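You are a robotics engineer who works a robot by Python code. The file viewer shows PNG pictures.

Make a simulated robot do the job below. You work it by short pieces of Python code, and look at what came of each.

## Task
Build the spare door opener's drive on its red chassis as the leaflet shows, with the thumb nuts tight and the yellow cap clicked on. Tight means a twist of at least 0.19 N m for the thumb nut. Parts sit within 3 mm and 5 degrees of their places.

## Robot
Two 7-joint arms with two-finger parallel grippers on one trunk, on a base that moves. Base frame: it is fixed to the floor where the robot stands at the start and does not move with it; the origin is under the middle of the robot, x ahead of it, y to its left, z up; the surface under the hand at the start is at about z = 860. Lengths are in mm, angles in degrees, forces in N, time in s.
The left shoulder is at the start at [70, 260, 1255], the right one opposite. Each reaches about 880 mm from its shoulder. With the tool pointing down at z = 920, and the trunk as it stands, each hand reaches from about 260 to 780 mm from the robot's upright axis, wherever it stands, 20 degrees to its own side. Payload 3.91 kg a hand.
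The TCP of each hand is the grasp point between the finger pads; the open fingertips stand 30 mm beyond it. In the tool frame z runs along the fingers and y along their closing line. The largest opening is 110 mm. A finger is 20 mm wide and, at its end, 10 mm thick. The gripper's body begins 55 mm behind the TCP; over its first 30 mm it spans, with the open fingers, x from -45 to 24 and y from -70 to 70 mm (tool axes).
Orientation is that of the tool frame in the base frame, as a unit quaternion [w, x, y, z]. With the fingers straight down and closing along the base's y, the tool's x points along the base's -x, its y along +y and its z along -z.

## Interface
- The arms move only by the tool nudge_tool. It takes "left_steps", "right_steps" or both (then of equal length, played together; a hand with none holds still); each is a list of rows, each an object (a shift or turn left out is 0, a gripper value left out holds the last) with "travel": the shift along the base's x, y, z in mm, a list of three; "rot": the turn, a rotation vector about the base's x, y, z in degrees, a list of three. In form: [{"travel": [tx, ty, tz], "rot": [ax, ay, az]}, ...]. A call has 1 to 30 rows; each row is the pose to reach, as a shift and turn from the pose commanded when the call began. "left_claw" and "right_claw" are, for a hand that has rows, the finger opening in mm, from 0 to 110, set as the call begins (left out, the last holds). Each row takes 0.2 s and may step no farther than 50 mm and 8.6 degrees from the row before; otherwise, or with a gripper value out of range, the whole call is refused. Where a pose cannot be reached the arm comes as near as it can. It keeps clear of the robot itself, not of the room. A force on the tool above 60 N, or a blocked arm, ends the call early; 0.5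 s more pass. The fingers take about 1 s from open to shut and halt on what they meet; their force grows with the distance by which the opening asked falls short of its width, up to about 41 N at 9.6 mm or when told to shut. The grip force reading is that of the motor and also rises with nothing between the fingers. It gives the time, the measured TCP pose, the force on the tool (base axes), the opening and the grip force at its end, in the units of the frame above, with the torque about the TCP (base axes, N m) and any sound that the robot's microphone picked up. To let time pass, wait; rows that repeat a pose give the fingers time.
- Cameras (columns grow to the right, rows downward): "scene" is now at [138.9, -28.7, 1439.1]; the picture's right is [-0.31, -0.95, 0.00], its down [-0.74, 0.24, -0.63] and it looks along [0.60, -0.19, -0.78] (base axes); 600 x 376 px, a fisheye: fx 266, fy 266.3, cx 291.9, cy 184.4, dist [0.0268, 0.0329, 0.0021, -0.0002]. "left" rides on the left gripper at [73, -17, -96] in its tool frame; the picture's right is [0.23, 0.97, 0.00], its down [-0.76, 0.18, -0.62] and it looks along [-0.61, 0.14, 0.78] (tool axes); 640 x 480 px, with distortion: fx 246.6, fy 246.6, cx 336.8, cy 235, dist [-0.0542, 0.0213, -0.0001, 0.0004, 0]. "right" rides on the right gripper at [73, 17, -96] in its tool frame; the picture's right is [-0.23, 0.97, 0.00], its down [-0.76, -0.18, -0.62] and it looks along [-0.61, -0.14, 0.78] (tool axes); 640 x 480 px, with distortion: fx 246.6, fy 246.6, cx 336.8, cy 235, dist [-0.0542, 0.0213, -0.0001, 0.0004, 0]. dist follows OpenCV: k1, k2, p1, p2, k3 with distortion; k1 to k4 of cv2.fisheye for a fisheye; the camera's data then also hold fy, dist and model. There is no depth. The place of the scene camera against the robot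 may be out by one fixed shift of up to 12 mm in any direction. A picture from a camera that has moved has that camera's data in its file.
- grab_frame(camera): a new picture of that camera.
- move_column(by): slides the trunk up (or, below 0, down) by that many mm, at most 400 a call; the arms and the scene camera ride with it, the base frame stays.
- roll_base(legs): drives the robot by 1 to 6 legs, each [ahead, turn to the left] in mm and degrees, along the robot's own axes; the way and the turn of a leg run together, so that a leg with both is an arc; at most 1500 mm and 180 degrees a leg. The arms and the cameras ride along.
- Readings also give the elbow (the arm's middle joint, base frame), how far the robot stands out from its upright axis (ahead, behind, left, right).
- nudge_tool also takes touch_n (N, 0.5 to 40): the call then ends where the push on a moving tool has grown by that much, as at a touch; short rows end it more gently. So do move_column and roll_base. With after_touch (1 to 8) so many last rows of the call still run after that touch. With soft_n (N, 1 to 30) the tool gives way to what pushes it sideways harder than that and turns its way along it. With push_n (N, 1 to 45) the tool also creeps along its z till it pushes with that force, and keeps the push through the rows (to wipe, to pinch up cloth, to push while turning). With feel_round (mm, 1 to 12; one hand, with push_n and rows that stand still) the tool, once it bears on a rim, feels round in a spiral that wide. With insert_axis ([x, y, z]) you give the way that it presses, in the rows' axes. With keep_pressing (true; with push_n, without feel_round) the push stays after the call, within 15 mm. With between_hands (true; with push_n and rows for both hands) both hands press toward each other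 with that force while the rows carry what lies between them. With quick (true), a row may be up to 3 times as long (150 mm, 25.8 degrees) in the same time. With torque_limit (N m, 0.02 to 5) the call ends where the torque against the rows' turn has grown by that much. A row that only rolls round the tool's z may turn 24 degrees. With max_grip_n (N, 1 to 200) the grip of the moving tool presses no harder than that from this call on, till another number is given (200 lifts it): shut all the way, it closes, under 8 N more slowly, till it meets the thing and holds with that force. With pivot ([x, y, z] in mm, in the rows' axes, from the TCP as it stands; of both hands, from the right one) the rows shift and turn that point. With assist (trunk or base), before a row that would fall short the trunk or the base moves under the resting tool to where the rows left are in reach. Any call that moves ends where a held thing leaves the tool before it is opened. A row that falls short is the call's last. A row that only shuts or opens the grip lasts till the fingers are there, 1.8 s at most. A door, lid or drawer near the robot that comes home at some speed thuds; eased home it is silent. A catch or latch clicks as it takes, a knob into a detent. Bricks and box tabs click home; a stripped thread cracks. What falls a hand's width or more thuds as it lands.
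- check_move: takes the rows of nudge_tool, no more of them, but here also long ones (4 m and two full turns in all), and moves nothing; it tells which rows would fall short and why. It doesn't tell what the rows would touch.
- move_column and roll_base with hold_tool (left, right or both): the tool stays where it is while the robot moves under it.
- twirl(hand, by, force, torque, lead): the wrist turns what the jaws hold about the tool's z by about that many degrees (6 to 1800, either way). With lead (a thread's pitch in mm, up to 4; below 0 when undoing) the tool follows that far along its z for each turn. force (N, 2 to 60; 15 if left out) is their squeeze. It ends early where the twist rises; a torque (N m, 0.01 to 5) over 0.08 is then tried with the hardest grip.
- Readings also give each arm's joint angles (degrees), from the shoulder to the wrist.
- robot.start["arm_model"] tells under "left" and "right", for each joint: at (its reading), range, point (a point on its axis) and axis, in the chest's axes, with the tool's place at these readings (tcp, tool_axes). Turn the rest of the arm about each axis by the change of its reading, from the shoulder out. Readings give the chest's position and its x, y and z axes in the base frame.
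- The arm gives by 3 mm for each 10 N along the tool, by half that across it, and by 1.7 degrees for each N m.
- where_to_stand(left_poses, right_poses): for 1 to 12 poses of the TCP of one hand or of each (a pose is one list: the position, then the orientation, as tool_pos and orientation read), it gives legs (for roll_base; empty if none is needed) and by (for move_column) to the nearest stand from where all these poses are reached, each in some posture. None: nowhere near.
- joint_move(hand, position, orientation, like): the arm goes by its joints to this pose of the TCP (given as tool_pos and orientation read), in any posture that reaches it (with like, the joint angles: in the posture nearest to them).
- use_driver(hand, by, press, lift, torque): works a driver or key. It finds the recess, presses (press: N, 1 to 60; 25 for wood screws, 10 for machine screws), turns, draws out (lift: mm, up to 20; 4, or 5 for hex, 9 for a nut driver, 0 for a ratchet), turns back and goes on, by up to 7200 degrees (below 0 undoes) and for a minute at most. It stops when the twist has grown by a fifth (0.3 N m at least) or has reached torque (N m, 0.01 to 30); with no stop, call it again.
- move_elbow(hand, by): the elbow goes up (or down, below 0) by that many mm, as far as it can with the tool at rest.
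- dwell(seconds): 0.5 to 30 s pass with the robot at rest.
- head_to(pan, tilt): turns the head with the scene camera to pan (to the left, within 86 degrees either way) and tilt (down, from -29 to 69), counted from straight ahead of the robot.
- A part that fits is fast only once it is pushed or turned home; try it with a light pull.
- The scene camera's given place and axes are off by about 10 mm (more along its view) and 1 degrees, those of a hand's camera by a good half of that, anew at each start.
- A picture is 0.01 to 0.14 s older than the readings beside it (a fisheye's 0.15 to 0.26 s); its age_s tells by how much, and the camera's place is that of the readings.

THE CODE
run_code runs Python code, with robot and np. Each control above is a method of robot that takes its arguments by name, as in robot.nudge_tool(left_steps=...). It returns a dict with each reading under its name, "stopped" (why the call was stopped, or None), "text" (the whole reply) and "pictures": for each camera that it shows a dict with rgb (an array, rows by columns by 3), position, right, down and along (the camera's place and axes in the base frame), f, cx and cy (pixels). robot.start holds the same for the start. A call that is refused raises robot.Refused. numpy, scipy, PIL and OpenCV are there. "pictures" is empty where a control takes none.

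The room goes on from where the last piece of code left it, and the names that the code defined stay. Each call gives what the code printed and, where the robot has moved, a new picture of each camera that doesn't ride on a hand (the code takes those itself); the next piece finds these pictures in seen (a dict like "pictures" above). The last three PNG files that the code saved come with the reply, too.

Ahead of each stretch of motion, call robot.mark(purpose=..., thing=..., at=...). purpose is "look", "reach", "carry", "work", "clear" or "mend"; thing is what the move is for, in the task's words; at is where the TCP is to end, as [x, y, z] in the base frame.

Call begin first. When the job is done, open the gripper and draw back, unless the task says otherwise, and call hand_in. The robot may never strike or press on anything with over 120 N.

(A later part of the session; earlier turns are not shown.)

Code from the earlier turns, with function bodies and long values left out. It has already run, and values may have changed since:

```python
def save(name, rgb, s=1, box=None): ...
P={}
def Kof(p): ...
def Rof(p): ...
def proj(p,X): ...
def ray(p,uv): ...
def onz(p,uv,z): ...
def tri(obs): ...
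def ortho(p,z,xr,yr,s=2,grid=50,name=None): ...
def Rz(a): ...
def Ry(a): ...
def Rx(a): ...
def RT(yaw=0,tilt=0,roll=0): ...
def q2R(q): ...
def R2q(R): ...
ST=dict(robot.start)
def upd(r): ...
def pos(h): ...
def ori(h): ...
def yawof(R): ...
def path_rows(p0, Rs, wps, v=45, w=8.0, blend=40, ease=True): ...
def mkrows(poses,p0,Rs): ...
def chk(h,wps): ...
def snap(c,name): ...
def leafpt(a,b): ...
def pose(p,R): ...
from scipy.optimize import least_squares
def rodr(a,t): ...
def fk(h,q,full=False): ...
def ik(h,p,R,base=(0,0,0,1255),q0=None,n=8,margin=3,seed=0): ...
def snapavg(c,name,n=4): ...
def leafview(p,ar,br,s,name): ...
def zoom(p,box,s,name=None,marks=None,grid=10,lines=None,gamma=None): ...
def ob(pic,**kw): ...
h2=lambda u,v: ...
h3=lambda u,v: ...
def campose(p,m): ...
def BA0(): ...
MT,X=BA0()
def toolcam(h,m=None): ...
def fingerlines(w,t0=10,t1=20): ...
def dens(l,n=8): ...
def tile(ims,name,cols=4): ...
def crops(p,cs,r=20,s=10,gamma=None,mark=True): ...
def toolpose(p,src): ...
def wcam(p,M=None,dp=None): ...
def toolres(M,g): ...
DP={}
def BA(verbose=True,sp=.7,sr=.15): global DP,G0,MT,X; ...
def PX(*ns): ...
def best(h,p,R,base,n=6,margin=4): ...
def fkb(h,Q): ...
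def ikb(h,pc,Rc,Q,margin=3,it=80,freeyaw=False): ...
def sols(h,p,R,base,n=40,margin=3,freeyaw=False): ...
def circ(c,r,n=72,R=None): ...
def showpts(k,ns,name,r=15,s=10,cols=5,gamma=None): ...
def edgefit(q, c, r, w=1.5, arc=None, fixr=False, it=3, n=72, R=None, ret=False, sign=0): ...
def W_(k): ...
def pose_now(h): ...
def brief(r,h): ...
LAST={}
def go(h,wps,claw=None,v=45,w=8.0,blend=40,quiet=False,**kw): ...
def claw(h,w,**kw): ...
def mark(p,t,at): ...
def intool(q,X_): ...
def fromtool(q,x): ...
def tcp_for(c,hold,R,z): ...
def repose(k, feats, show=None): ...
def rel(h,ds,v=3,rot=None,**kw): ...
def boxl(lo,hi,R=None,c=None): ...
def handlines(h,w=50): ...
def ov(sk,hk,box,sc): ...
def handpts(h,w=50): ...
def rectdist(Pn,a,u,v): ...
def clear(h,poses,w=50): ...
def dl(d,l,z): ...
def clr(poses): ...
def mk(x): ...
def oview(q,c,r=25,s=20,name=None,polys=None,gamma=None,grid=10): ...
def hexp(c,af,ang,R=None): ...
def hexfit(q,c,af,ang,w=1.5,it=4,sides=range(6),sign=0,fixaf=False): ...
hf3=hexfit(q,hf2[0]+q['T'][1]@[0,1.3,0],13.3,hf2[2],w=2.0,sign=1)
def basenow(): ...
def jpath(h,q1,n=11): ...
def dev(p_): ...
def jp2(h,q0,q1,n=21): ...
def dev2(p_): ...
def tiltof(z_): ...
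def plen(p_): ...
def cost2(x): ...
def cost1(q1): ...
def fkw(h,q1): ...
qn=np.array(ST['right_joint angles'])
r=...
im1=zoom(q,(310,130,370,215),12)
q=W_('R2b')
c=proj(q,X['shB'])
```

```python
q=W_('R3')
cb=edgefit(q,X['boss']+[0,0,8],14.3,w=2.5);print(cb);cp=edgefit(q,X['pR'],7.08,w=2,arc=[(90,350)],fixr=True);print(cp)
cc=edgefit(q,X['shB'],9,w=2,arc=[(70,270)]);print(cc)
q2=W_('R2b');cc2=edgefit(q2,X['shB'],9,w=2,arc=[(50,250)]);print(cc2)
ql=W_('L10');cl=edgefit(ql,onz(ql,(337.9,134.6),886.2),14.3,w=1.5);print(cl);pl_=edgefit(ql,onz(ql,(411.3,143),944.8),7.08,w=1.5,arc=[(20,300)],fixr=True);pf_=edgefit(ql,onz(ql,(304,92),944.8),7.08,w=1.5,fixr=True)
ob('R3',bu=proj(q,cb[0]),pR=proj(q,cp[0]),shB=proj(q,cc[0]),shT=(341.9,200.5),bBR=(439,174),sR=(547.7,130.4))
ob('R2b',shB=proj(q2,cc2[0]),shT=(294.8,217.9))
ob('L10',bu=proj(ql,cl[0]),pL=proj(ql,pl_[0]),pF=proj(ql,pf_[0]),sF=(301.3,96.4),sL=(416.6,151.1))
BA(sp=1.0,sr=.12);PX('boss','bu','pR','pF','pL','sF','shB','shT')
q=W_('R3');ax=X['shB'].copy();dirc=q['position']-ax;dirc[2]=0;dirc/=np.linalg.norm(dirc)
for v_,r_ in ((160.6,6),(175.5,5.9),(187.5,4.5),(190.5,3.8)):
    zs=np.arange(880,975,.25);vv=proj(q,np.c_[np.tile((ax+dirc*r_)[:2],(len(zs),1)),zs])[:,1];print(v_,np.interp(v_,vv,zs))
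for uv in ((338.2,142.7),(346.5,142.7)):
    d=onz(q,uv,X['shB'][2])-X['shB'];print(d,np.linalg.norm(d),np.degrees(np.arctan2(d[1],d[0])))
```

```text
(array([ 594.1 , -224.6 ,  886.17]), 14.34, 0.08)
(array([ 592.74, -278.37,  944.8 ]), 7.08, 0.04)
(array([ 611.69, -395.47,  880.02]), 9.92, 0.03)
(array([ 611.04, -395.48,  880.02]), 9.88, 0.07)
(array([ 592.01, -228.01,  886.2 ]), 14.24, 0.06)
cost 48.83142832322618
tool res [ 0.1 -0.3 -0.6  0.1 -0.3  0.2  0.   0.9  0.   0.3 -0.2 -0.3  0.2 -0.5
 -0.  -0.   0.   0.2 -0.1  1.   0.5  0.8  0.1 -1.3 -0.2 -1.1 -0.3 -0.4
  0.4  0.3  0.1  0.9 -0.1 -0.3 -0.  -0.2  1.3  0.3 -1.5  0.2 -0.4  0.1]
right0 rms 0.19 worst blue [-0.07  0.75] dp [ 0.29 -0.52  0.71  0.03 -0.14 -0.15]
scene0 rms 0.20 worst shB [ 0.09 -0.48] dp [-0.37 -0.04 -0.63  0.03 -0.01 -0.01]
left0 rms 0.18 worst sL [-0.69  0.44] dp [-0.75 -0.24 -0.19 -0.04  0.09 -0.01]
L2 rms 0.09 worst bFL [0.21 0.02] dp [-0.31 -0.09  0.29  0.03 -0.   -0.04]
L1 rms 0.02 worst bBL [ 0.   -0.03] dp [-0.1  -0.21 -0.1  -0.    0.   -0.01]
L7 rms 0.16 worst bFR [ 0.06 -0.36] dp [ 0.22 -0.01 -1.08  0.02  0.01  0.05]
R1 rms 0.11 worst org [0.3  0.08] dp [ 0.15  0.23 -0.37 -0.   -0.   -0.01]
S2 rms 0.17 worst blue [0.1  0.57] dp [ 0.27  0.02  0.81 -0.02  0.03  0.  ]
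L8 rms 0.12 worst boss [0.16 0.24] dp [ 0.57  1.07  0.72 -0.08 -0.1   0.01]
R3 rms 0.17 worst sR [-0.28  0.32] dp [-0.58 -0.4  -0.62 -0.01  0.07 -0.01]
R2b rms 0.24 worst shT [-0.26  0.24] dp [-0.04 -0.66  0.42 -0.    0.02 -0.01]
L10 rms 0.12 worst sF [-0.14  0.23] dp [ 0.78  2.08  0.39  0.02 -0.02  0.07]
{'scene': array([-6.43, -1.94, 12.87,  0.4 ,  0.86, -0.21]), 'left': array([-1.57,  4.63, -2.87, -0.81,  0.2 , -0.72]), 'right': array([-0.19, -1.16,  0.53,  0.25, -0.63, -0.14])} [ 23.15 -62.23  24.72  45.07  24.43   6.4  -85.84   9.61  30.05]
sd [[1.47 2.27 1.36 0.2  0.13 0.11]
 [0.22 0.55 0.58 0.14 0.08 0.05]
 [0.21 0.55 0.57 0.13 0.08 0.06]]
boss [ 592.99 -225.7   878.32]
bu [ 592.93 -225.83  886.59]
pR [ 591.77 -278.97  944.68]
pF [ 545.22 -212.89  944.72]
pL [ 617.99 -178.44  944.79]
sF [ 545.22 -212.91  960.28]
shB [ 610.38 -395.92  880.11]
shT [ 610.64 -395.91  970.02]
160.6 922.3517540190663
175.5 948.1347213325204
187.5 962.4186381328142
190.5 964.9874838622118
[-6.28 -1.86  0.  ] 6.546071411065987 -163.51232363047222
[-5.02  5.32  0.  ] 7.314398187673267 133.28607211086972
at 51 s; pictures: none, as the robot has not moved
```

```python
Rs=RT(15);tg=np.array([610.5,-395.9,935])-DP['R3'][:3]
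mark('reach','shaft',tg)
go('right',[(tg,Rs)],claw=36,v=20)
snapavg('right','R4');q=W_('R4')
cc=edgefit(q,X['shB'],9.9,w=2.5,arc=[(85,280)],fixr=True);print(cc,intool(q,cc[0]))
zoom(q,(290,150,400,290),8,'a.png',lines=[proj(q,circ(cc[0],9.9)),proj(q,hexp(cc[0],12,15))],marks=[proj(q,cc[0]+[0,0,90])],gamma=.8)
```

```text
right t 52.6 pos [ 610.5 -393.7  935.2] yaw 14.5 z [-0.0, 0.003] F [0.3, -0.1, -0.7] T [-0.02, -0.01, 0.0] w 36.2 gf 0.1 J [95, 13, -126, 91, -55, 5, 128] stop None
(array([ 611.22, -393.98,  880.11]), 9.9, 0.06) [-0.6  -0.61 55.08]
at 53 s; pictures: scene, a.png
```

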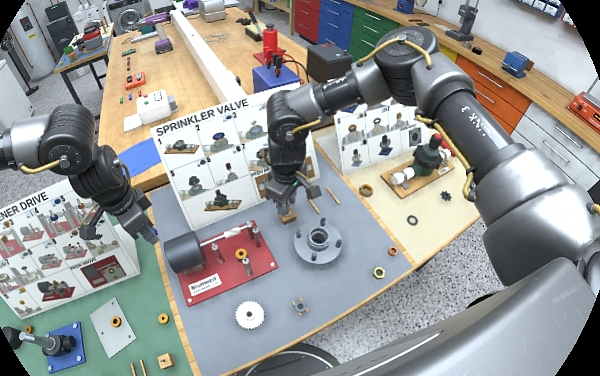

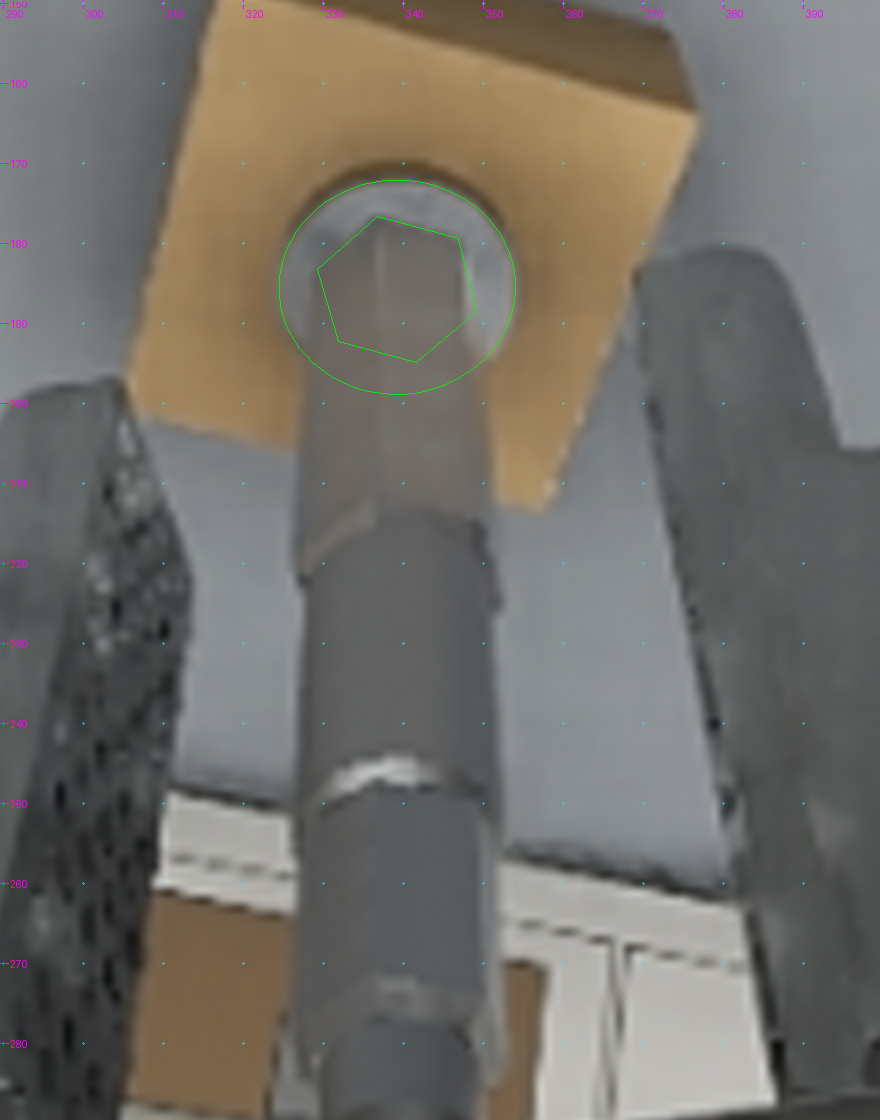

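```python
claw('right',0,max_grip_n=30)
snapavg('right','R5');t,R=pose_now('right')
C=X['bu'].copy();Rs=RT(3)
wp=[(t+[0,0,32],None),([t[0],t[1]+10,1045],None),([C[0],C[1],1058],Rs),([C[0],C[1],1000],Rs)]
rr=chk('right',wp+[([C[0],C[1],944],Rs)])
if 'every row is in reach' in rr and 10<ST['right_grip_width']<14:
    mark('carry','shaft',[C[0],C[1],944])
    go('right',wp,v=28,blend=25)
snapavg('right','R6');q=W_('R6')
zoom(q,(0,0,640,330),2.5,'a.png',grid=20,marks=proj(q,np.array(list(X.values()))))
tile([zoom(P[k],(305,125,375,235),10,gamma=.8) for k in ('R5','R6')],'b.png',2)
```

```text
right t 54.3 pos [ 610.3 -394.3  935.3] yaw 14.5 z [-0.001, 0.002] F [0.8, -0.1, 0.2] T [0.01, 0.0, 0.01] w 12.3 gf 24.6 J [95, 13, -126, 91, -56, 5, 128] stop None
    left_mean force : [0.15, -0.07, -0.07]
    right_mean force : [0.4, -0.11, -0.01]
every row is in reach
right t 57.3 pos [ 592.  -226.5 1001.2] yaw 3.2 z [-0.004, -0.001] F [-0.4, -0.2, -1.2] T [0.0, -0.02, 0.01] w 12.3 gf 25.2 J [100, -3, -115, 100, -64, 6, 164] stop None
at 57 s; pictures: scene, a.png, b.png
```

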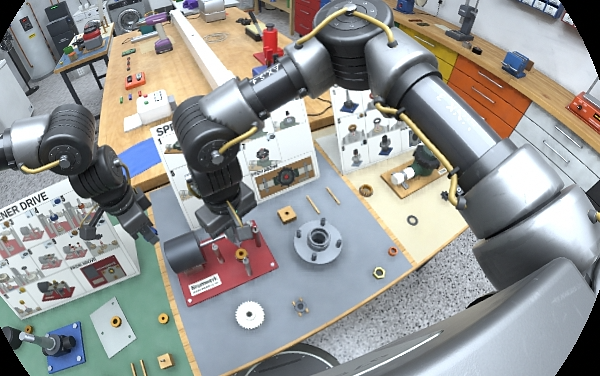

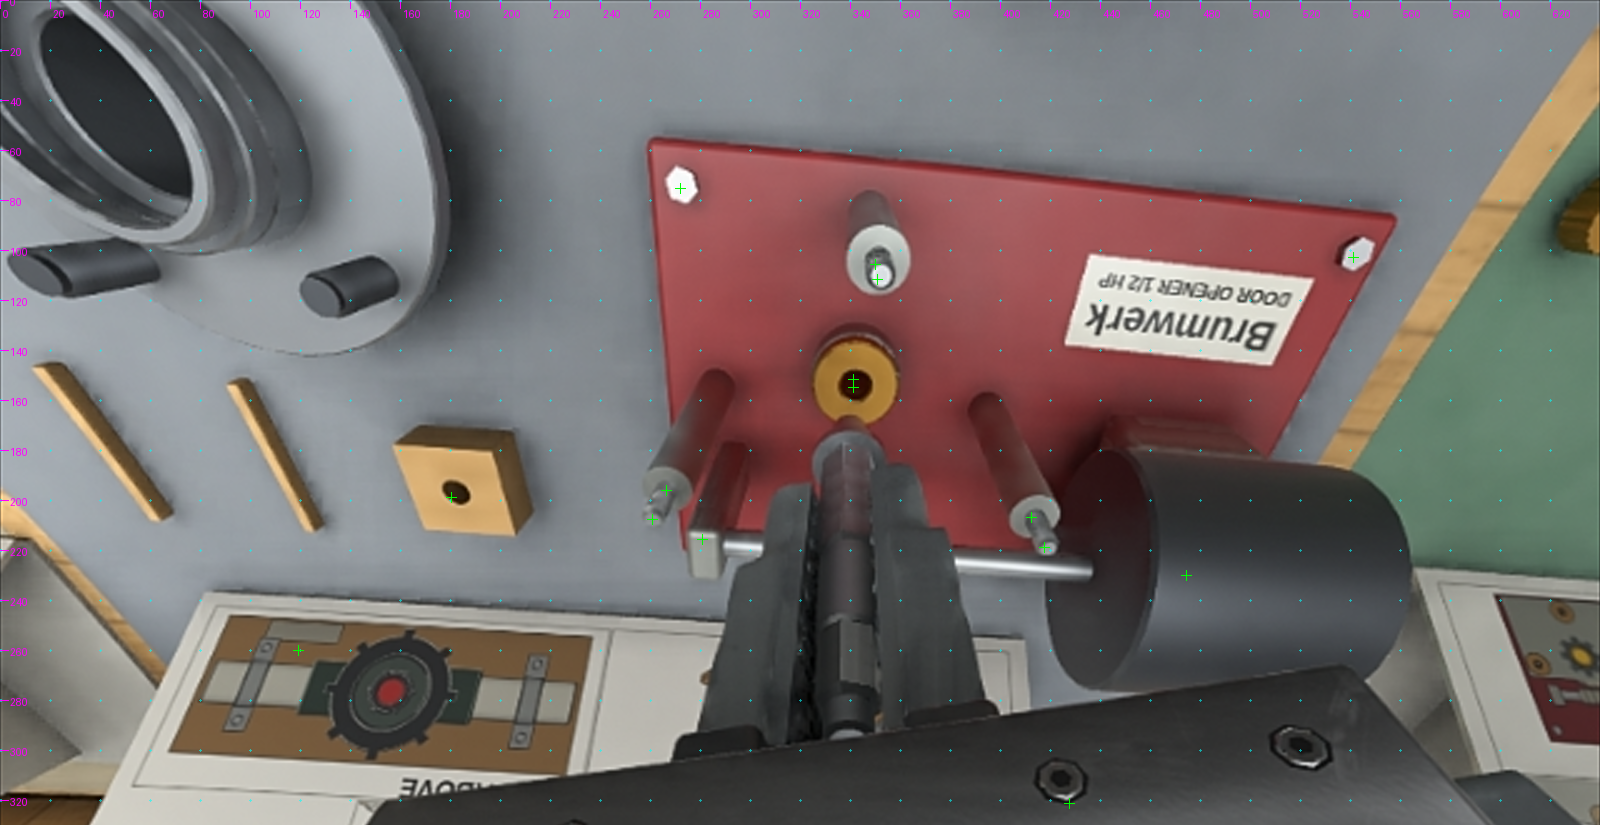

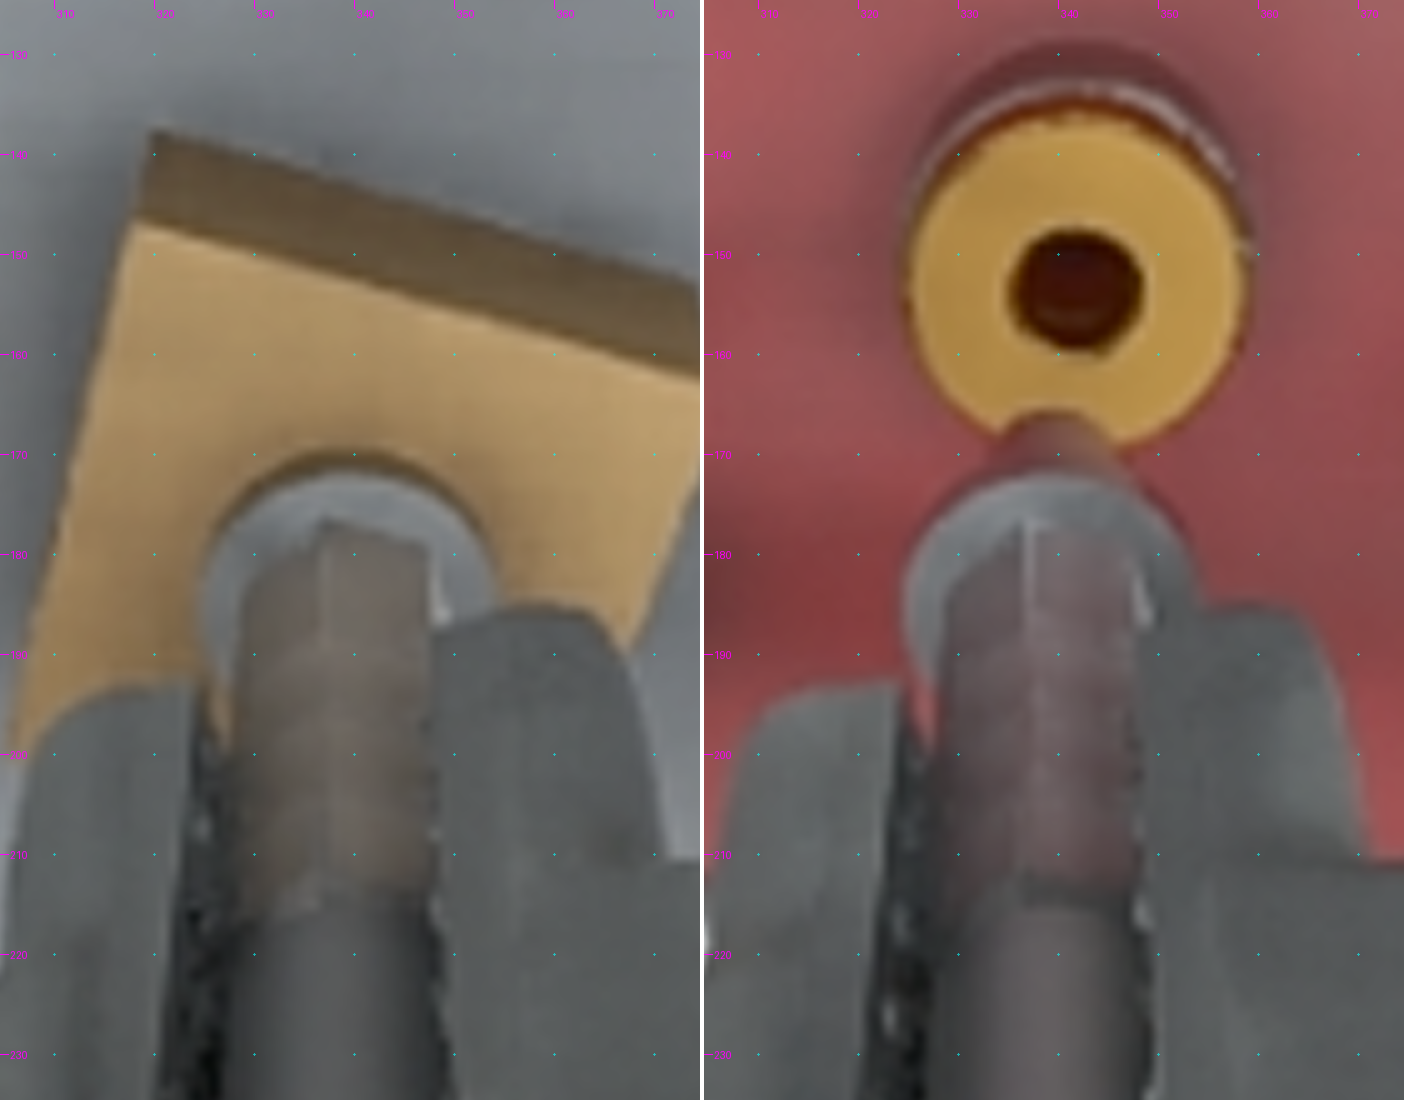

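```python
RAD=dict(pF=7.08,pR=7.08,pL=7.08,sF=2.05,sR=2.05,sL=2.05,bu=14.3,bFR=4.75,bFL=4.75,bBR=4.75)
def locate(k,feats,manual=None,verbose=True,arcs={}):
    DP[k]=np.zeros(6);O={}
    for it,w in enumerate((2.8,1.0,.8)):
        q=W_(k);O=dict(manual or {})
        for n in feats:
            if it==0 and (n[0]=='s' or manual): continue
            d=q['position']-X[n];a=np.degrees(np.arctan2(d[1],d[0]))
            arc=arcs.get(n,[(a-125,a+125)] if n[0]=='p' and len(n)==2 else None)
            f_=edgefit(q,X[n],RAD[n],w=min(w,.8) if n[0]=='s' else w,arc=arc,fixr=True);O[n]=proj(q,f_[0])
        ns=list(O);XX=np.array([X[n] for n in ns]);uv=np.array([O[n] for n in ns])
        s=least_squares(lambda d:np.r_[((proj(wcam(P[k],None,d),XX)-uv)/.25).ravel(),d/np.array([1.3,1.3,.8,.12,.12,.12])],DP[k],loss='soft_l1');DP[k]=s.x
    q=W_(k);P[k]['O']=O
    if verbose: print(k,'dp',DP[k],'true tcp',q['T'][0],'res',{n:np.round(proj(q,X[n])-O[n],1).tolist() for n in ns})
    return q
q=locate('R6',['pF','pR','pL','sF','bu','bFR','bFL'])
cc=edgefit(q,fromtool(q,[0,0,55.1]),9.9,w=1.2,arc=[(85,250)],fixr=True);HS=intool(q,cc[0]);print(cc,HS)
for L in (66,68,70,72,74,76): print(L,proj(q,circ(fromtool(q,[HS[0],HS[1],L]),5))[:,1].min())
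print(intool(q,X['bu']))
```

```text
R6 dp [ 0.8  -0.71 -0.82  0.03 -0.08 -0.01] true tcp [ 592.76 -227.19 1000.42] res {'pF': [-0.0, 0.0], 'pR': [0.1, -0.0], 'pL': [0.1, -0.3], 'sF': [-0.2, -0.0], 'bu': [-0.0, 0.2], 'bFR': [-0.0, -0.1], 'bFL': [0.0, 0.2]}
(array([ 593.13, -227.73,  945.32]), 9.9, 0.08) [-0.47 -0.52 55.1 ]
66 171.98405986670994
68 170.7991862060511
70 169.6362021408014
72 168.49451301051656
74 167.3735452055334
76 166.27274525849597
[ -0.52   1.43 113.83]
at 57 s; pictures: none, as the robot has not moved
```

```python
def gov(h,q,wps,**kw):
    # waypoints given in true (picture-located) coordinates
    t,R=pose_now(h);d=q['T'][0]-t
    return go(h,[(np.array(p_,float)-d,R_) for p_,R_ in wps],**kw)
mark('carry','shaft',tcp_for(C,HS,Rs,944.7))
gov('right',q,[(tcp_for(C,HS,Rs,968),Rs)],v=12)
snapavg('right','R7');q=locate('R7',['pF','pR','pL','sF','bFR','bFL'])
err=tcp_for(C,HS,Rs,0)[:2]-q['T'][0][:2];print('err',err)
im1=zoom(q,(305,135,375,215),10,gamma=.8)
if np.linalg.norm(err)<1.5:
    gov('right',q,[(tcp_for(C,HS,Rs,965),Rs),(tcp_for(C,HS,Rs,942),Rs)],v=3,touch_n=5)
    snapavg('right','R8');q=locate('R8',['pF','sF','bFR','bFL'])
tile([im1,zoom(q,(305,135,375,215),10,gamma=.8)],'a.png',2)
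```

```text
right t 58.6 pos [ 592.5 -224.8  967.9] yaw 3.2 z [0.005, 0.005] F [0.7, 0.6, -0.4] T [-0.02, -0.01, -0.01] w 12.3 gf 25.1 J [96, -4, -116, 98, -62, 2, 163] stop None
R7 dp [ 0.25 -0.33  0.17  0.01 -0.01 -0.01] true tcp [ 592.74 -225.14  968.07] res {'pF': [0.1, 0.1], 'pR': [-0.1, 0.0], 'pL': [0.2, -0.3], 'sF': [-0.1, -0.0], 'bFR': [0.0, -0.1], 'bFL': [0.0, 0.1]}
err [-0.31 -0.2 ]
right t 61.3 pos [ 591.6 -225.7  946.8] yaw 2.7 z [-0.001, -0.001] F [0.6, 0.3, -0.7] T [-0.01, -0.02, 0.02] w 12.3 gf 24.6 J [93, -4, -118, 96, -62, 1, 162] stop stopped in row 10 (right hand): the force on the tool changed by as much as was asked; the commanded pose now lies on the row's line, as far along as the tool got
    stopped in row 10 (right hand) : the force on the tool changed by as much as was asked; the commanded pose now lies on the row's line, as far along as the tool got
R8 dp [ 1.14  0.02 -2.02 -0.01 -0.02 -0.06] true tcp [ 592.71 -225.71  944.78] res {'pF': [0.0, 0.2], 'sF': [-0.0, -0.1], 'bFR': [0.0, -0.1], 'bFL': [-0.0, 0.0]}
at 61 s; pictures: scene, a.png
```

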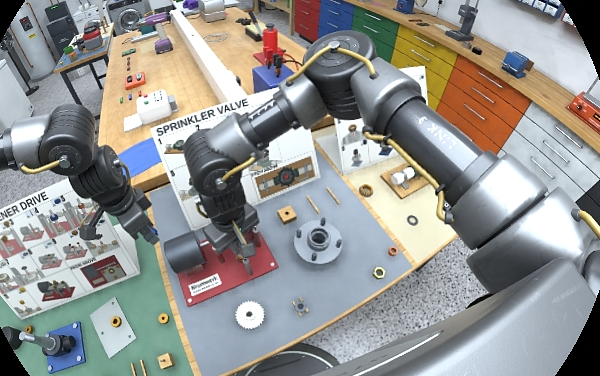

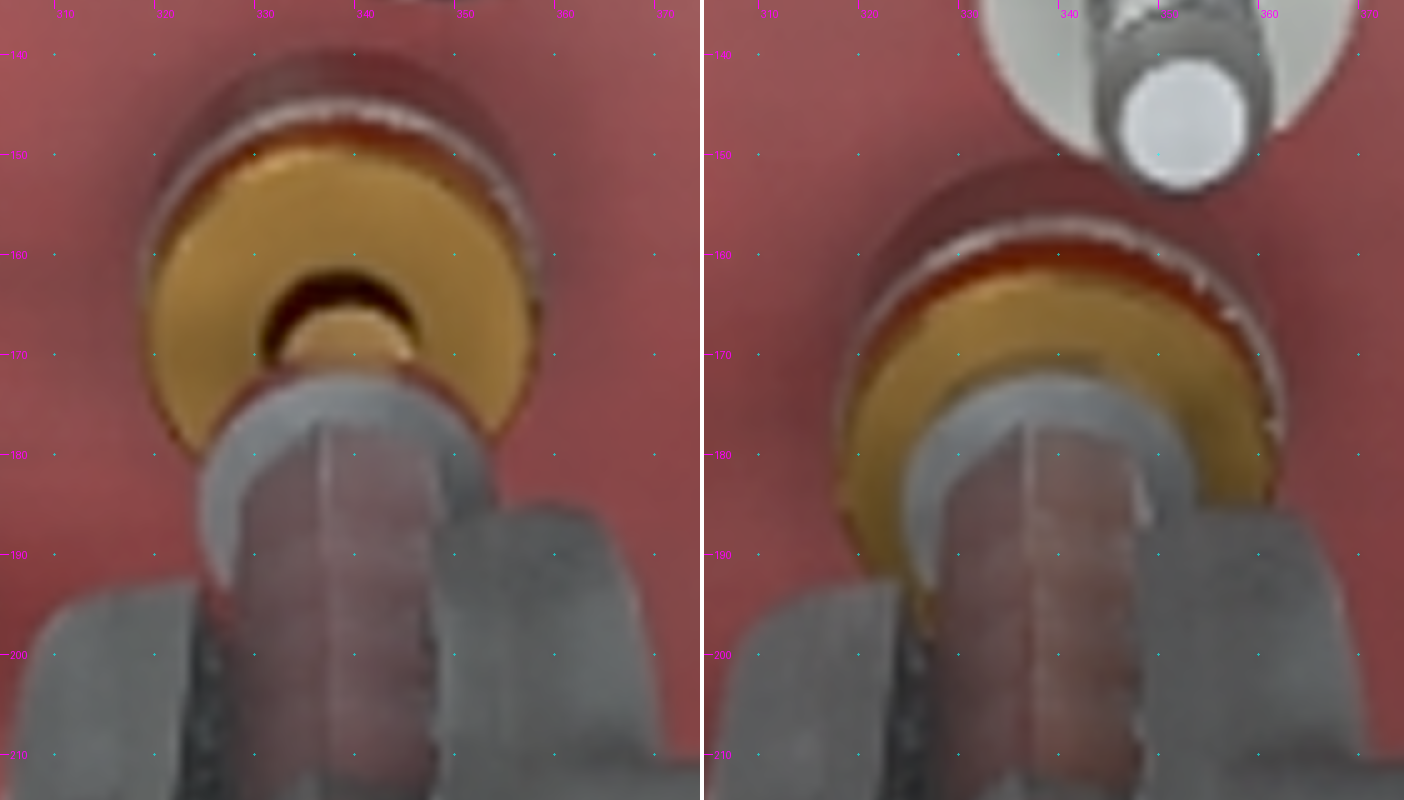

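```python
t,R=pose_now('right')
mark('clear','shaft',[t[0],t[1],1028])
claw('right',36)
go('right',[([t[0],t[1],1028],None)],v=30)
snapavg('right','R9');q=locate('R9',['pF','pR','pL','sF','bFR','bFL'])
im1=zoom(q,(305,130,375,215),11,gamma=.8,marks=[proj(q,[C[0],C[1],979.5])],lines=[proj(q,hexp([C[0],C[1],889.6],12,3))])
# in-hand model of the blue gear (true frame at the grasp: L13), refit in the picture now
def asif(k,k0):
    q0=dict(W_(k0));q0['rgb']=P[k]['rgb'];return q0
snapavg('left','L15',6);qa=asif('L15','L13')
tile([im1,oview(qa,hf3[0],22,20,gamma=.7,polys=[hexp(hf3[0],14.2,7.3),circ(hf3[0],17)])],'a.png',2)
chk('right',[([520,-330,1040],RT(3)),([340,-515,975],RT(-5)),([332,-526,940],None),([332,-526,890],None)])
chk('left',[([C[0],C[1],1035],RT(-52,3)),([C[0],C[1],925],None)])
```

```text
right t 61.9 pos [ 591.8 -225.3  944.7] yaw 2.6 z [-0.002, -0.001] F [-0.1, -0.6, -0.1] T [0.01, 0.01, 0.02] w 36.1 gf 0.1 J [93, -4, -118, 96, -62, 1, 162] stop None
    left_mean force : [-0.22, -0.08, -0.22]
    right_mean force : [0.04, 0.05, -0.07]
right t 63.1 pos [ 591.7 -225.1 1029.6] yaw 2.7 z [-0.001, -0.002] F [0.0, -0.5, 0.1] T [0.03, 0.02, 0.01] w 36.1 gf 0.0 J [103, -2, -112, 102, -66, 8, 166] stop None
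R9 dp [-0.2  -0.61  0.05  0.08 -0.01 -0.02] true tcp [ 591.48 -225.69 1029.68] res {'pF': [-0.0, -0.0], 'pR': [0.1, 0.1], 'pL': [0.0, -0.2], 'sF': [-0.1, 0.0], 'bFR': [0.0, -0.0], 'bFL': [0.1, 0.2]}
every row is in reach
left hand would fall short: row 1, 2 (row 1: the arm would meet the other arm; short by 81.0 mm and 14.0 degrees; the last pose is in reach with the trunk moved by -500.0 mm; with assist the robot looks for a place from which the rows are in reach)
at 63 s; pictures: scene, a.png
```

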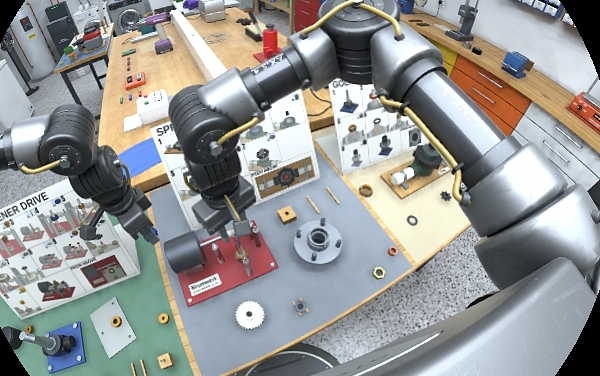

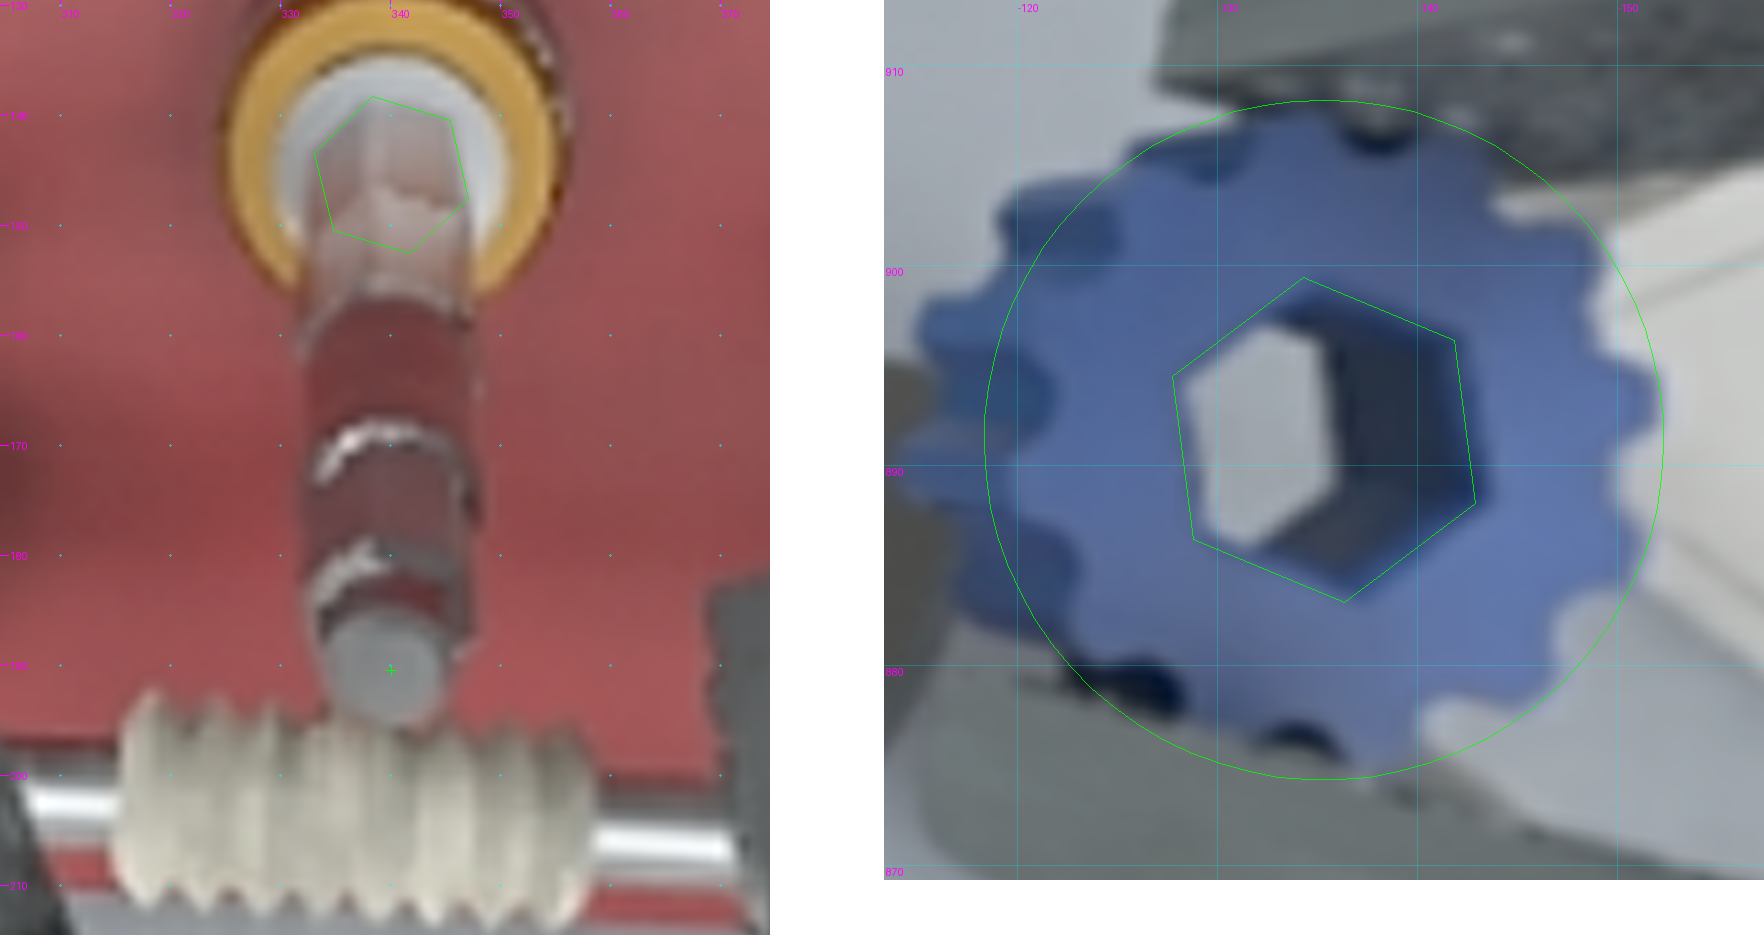

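```python
def go2(L,Rr,lclaw=None,rclaw=None,lv=40,rv=40,ldelay=0,rdelay=0,blend=40,check=False,**kw):
    pl,Rl_=pose_now('left');pr,Rr_=pose_now('right')
    a=[(pl,Rl_)]*ldelay+path_rows(pl,Rl_,L,lv,8,blend);b=[(pr,Rr_)]*rdelay+path_rows(pr,Rr_,Rr,rv,8,blend)
    n=max(len(a),len(b));assert n<=30,n
    a+=[a[-1]]*(n-len(a));b+=[b[-1]]*(n-len(b))
    args=dict(left_steps=mkrows(a,pl,Rl_),right_steps=mkrows(b,pr,Rr_))
    rr=robot.check_move(**args)
    if 'every row is in reach' not in rr: raise RuntimeError(rr['text'])
    if check: return rr
    if lclaw is not None: args['left_claw']=lclaw
    if rclaw is not None: args['right_claw']=rclaw
    r=upd(robot.nudge_tool(**args,**kw));LAST['r']=r;brief(r,'left');brief(r,'right');return r
def tcp_for(c,hold,R,z):
    t=np.array([c[0],c[1],0.])-R.apply(hold);t[2]=z;return t
HG=np.array([-.3,-.3,20.6]);Rg=RT(-52.3,3)
mark('carry','blue gear',tcp_for(C,HG,Rg,928))
go2([(tcp_for(C,HG,Rg,1036),Rg),(tcp_for(C,HG,Rg,1024),Rg)],[([520,-330,1040],RT(3)),([345,-510,985],RT(-5)),([332,-526,945],None)],rclaw=48,lv=28,ldelay=4,blend=25)
snapavg('left','L16');q=locate('L16',['pF','pL','sF','sL','bFR'])
zoom(q,(270,80,440,240),6,'a.png',gamma=.8,marks=[proj(q,[C[0],C[1],979.5])])
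print(tcp_for(C,HG,Rg,0)[:2]-q['T'][0][:2])
snapavg('right','R10');qr=W_('R10');oview(qr,X['org'],25,16,'b.png')
```

```text
left t 66.2 pos [ 592.  -223.7 1023.6] yaw -52.4 z [0.031, -0.04] F [-0.2, -0.5, -0.7] T [-0.04, 0.01, 0.01] w 32.5 gf 22.1 J [99, 0, -107, 105, -70, 2, 166] stop None
right t 66.2 pos [ 333.5 -526.3  943.3] yaw -4.4 z [0.001, -0.002] F [-0.6, -0.2, 0.7] T [0.01, 0.0, 0.0] w 48.0 gf 0.2 J [94, 62, -125, 132, -65, -19, 135] stop None
L16 dp [ 0.63  1.23 -0.36  0.03  0.03  0.04] true tcp [ 592.66 -222.44 1023.29] res {'pF': [0.0, 0.1], 'pL': [0.1, 0.1], 'sF': [-0.1, 0.1], 'sL': [-0.0, -0.6], 'bFR': [-0.0, -0.1]}
[-0.34 -2.12]
at 66 s; pictures: scene, a.png, b.png
```

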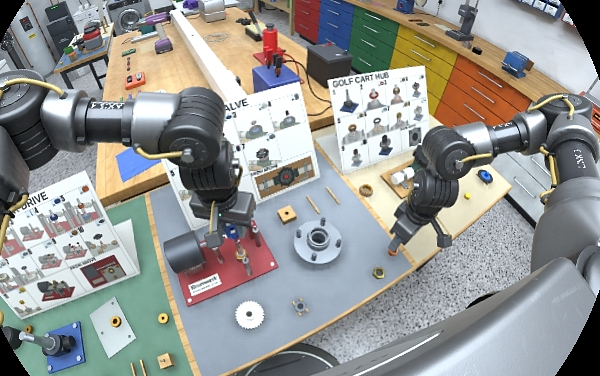

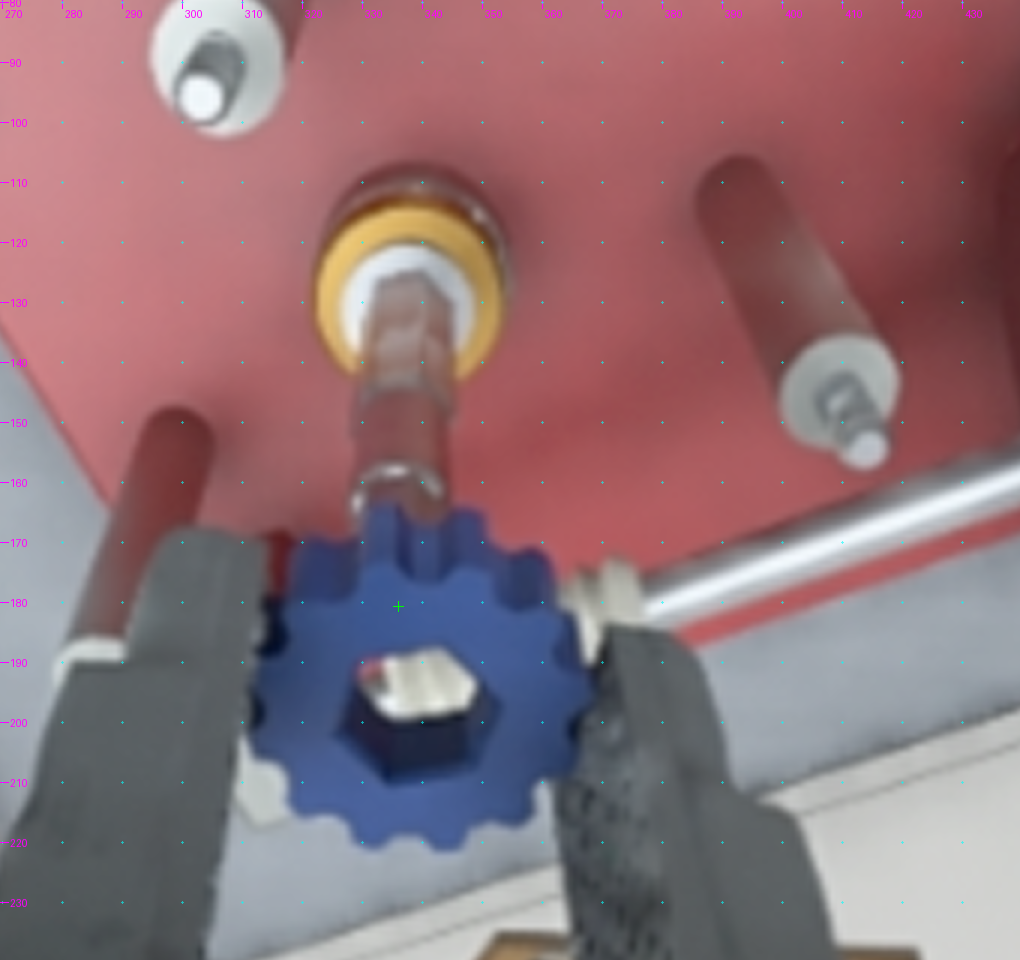

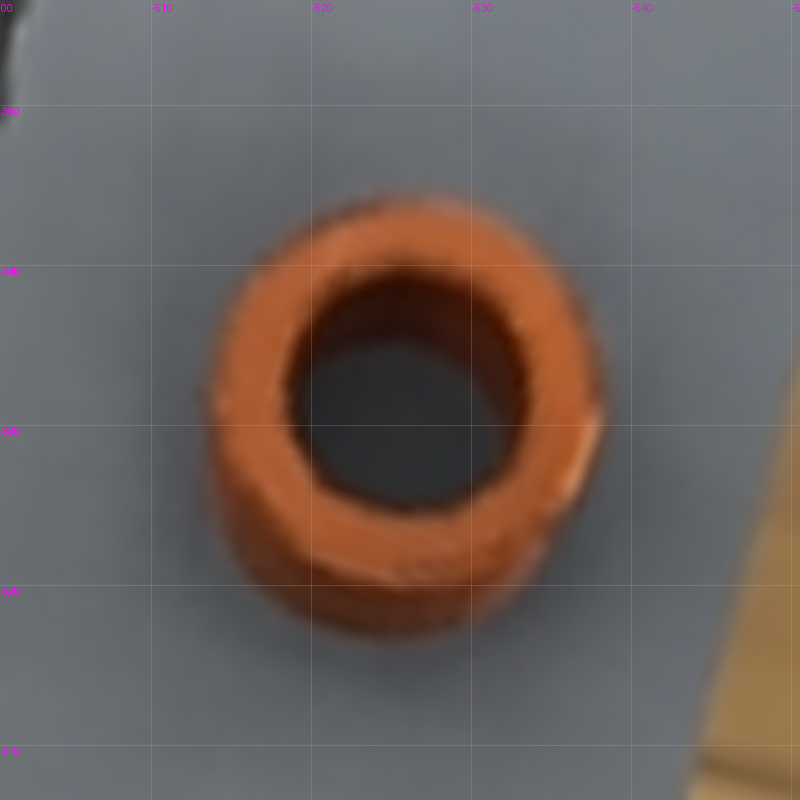

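```python
gov('left',q,[(tcp_for(C,HG,Rg,1016),Rg),(tcp_for(C,HG,Rg,996),Rg)],v=5,touch_n=4)
snapavg('left','L17');q=locate('L17',['pF','pL','sF','sL','bFR'])
err=tcp_for(C,HG,Rg,0)[:2]-q['T'][0][:2];print(err)
zoom(q,(295,120,385,235),9,'a.png',gamma=.7,marks=[proj(q,[C[0],C[1],979.5])])
```

```text
left t 68.0 pos [ 592.8 -227.5  997. ] yaw -52.0 z [0.031, -0.039] F [-0.1, 0.1, -0.9] T [-0.01, -0.01, -0.01] w 32.5 gf 22.7 J [96, -1, -109, 102, -69, -1, 165] stop None
L17 dp [ 0.09  0.74 -0.11  0.03  0.07  0.02] true tcp [ 592.88 -226.78  996.87] res {'pF': [0.0, 0.1], 'pL': [0.1, 0.1], 'sF': [-0.0, 0.1], 'sL': [-0.1, -0.4], 'bFR': [-0.1, -0.2]}
[-0.55  2.22]
at 68 s; pictures: scene, a.png
```

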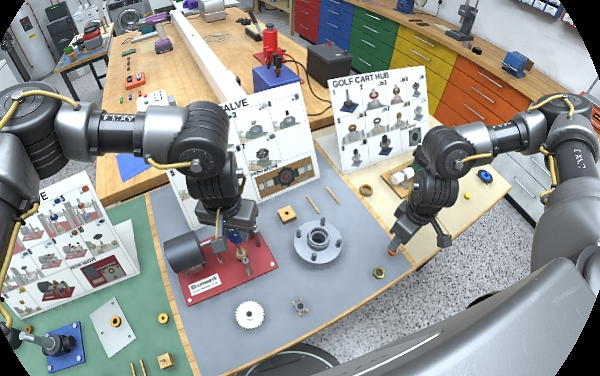

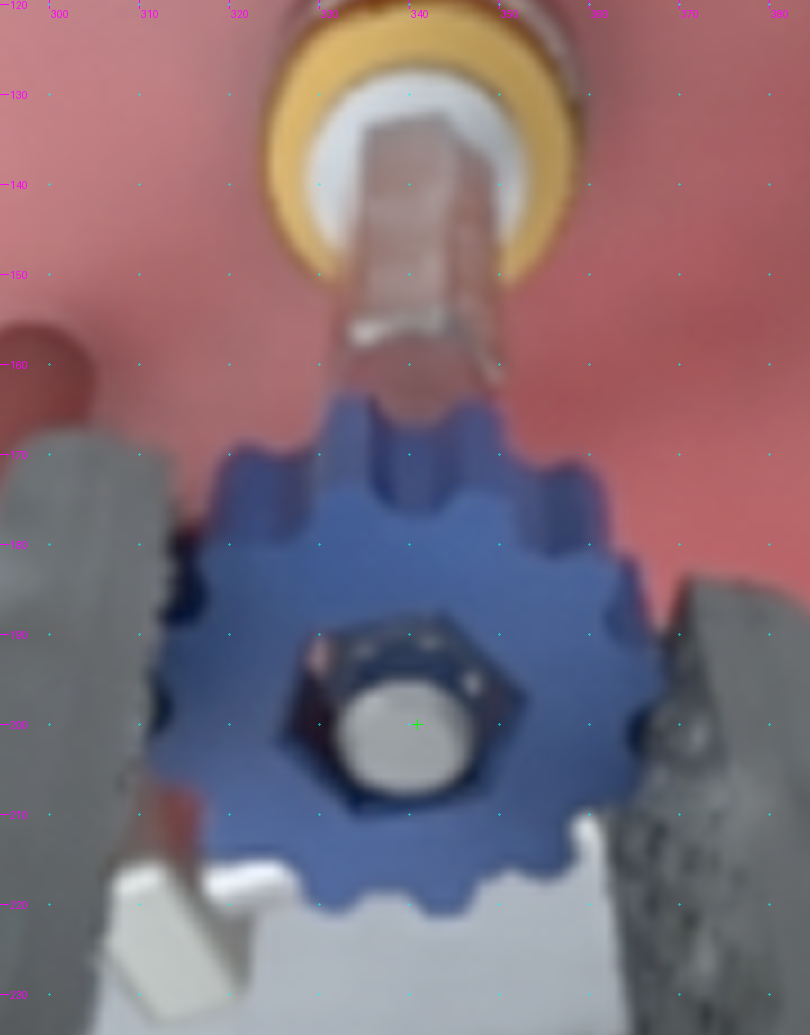

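```python
d=np.r_[err*.7,0]
r=rel('left',[d+[0,0,-4],d+[0,0,-68]],v=5,touch_n=4)
snapavg('left','L18');q=locate('L18',['pF','sF','bFR'])
err=tcp_for(C,HG,Rg,0)[:2]-q['T'][0][:2];print(err)
zoom(q,(265,130,425,280),7,'a.png',gamma=.7,marks=[proj(q,[C[0],C[1],979.5])])
```

```text
left t 71.3 pos [ 591.9 -224.2  927.7] yaw -52.1 z [0.031, -0.037] F [-0.9, 0.5, 1.5] T [0.01, -0.02, -0.02] w 32.5 gf 22.7 J [88, -2, -114, 96, -65, -7, 160] stop None
L18 dp [ 0.83 -0.53  0.08 -0.02  0.02 -0.01] true tcp [ 592.74 -224.74  927.74] res {'pF': [-0.0, 0.1], 'sF': [0.0, -0.1], 'bFR': [-0.0, -0.0]}
[-0.42  0.18]
at 71 s; pictures: scene, a.png
```

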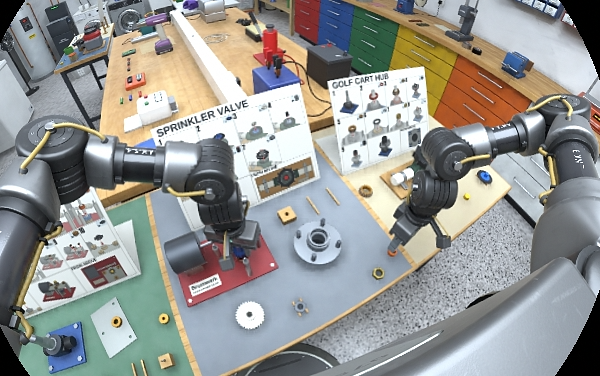

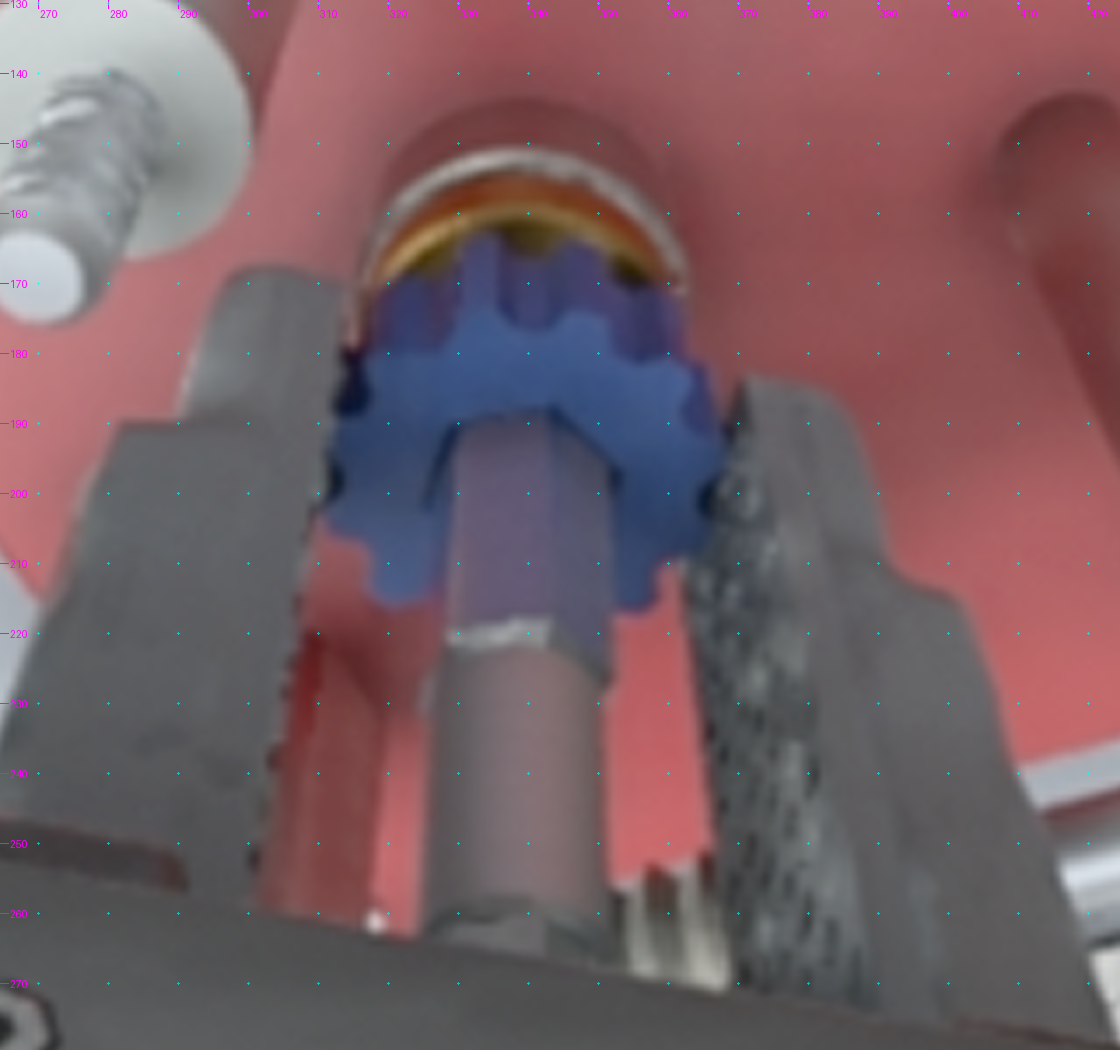

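```python
t,R=pose_now('left')
mark('clear','blue gear',[t[0],t[1],1030])
claw('left',41)
go('left',[([t[0],t[1],1030],None)],v=30)
snapavg('left','L19');q=locate('L19',['pF','pL','sF','sL','bFR'])
zoom(q,(300,100,380,200),10,'a.png',gamma=.7,marks=[proj(q,[C[0],C[1],979.5])],lines=[proj(q,circ([C[0],C[1],901.6],16.5)),proj(q,hexp([C[0],C[1],901.6],12,3))])
snapavg('right','R11');qr=W_('R11');co=edgefit(qr,X['org'],7.7,w=2);print(co,intool(qr,co[0]))
ql=W_('L2');hg=hexfit(ql,X['gear'],13.5,0,w=2);print(hg);hg=hexfit(ql,X['gear'],13.5,30,w=2);print(hg)
tile([oview(ql,X['gear'],42,10,polys=[hexp(*hg[:3])]),oview(W_('R2'),X['gear'],42,10)],'b.png',2)
```

```text
left t 71.9 pos [ 592.  -224.4  927.7] yaw -52.1 z [0.031, -0.038] F [0.5, 0.1, 1.0] T [-0.01, 0.01, -0.02] w 40.8 gf 0.1 J [88, -2, -114, 96, -65, -7, 160] stop None
    left_mean force : [-0.23, -0.11, 0.76]
    right_mean force : [0.09, -0.01, 0.02]
left t 73.3 pos [ 590.8 -224.3 1031.9] yaw -52.0 z [0.034, -0.04] F [-0.5, -0.3, 0.1] T [0.02, 0.0, -0.02] w 40.8 gf 0.1 J [99, 0, -106, 105, -71, 2, 166] stop None
L19 dp [ 1.13  0.49 -1.05  0.04  0.06  0.01] true tcp [ 591.94 -223.84 1030.83] res {'pF': [0.0, 0.2], 'pL': [0.1, 0.1], 'sF': [0.0, 0.1], 'sL': [-0.1, -0.6], 'bFR': [-0.0, -0.2]}
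(array([ 331.99, -526.07,  867.78]), 7.73, 0.06) [ 1.36  0.5  75.45]
(array([ 462.75, -146.06,  881.54]), 12.95, -26.3, 0.07)
(array([ 462.75, -146.06,  881.54]), 12.95, 32.3, 0.06)
at 73 s; pictures: scene, a.png, b.png
```

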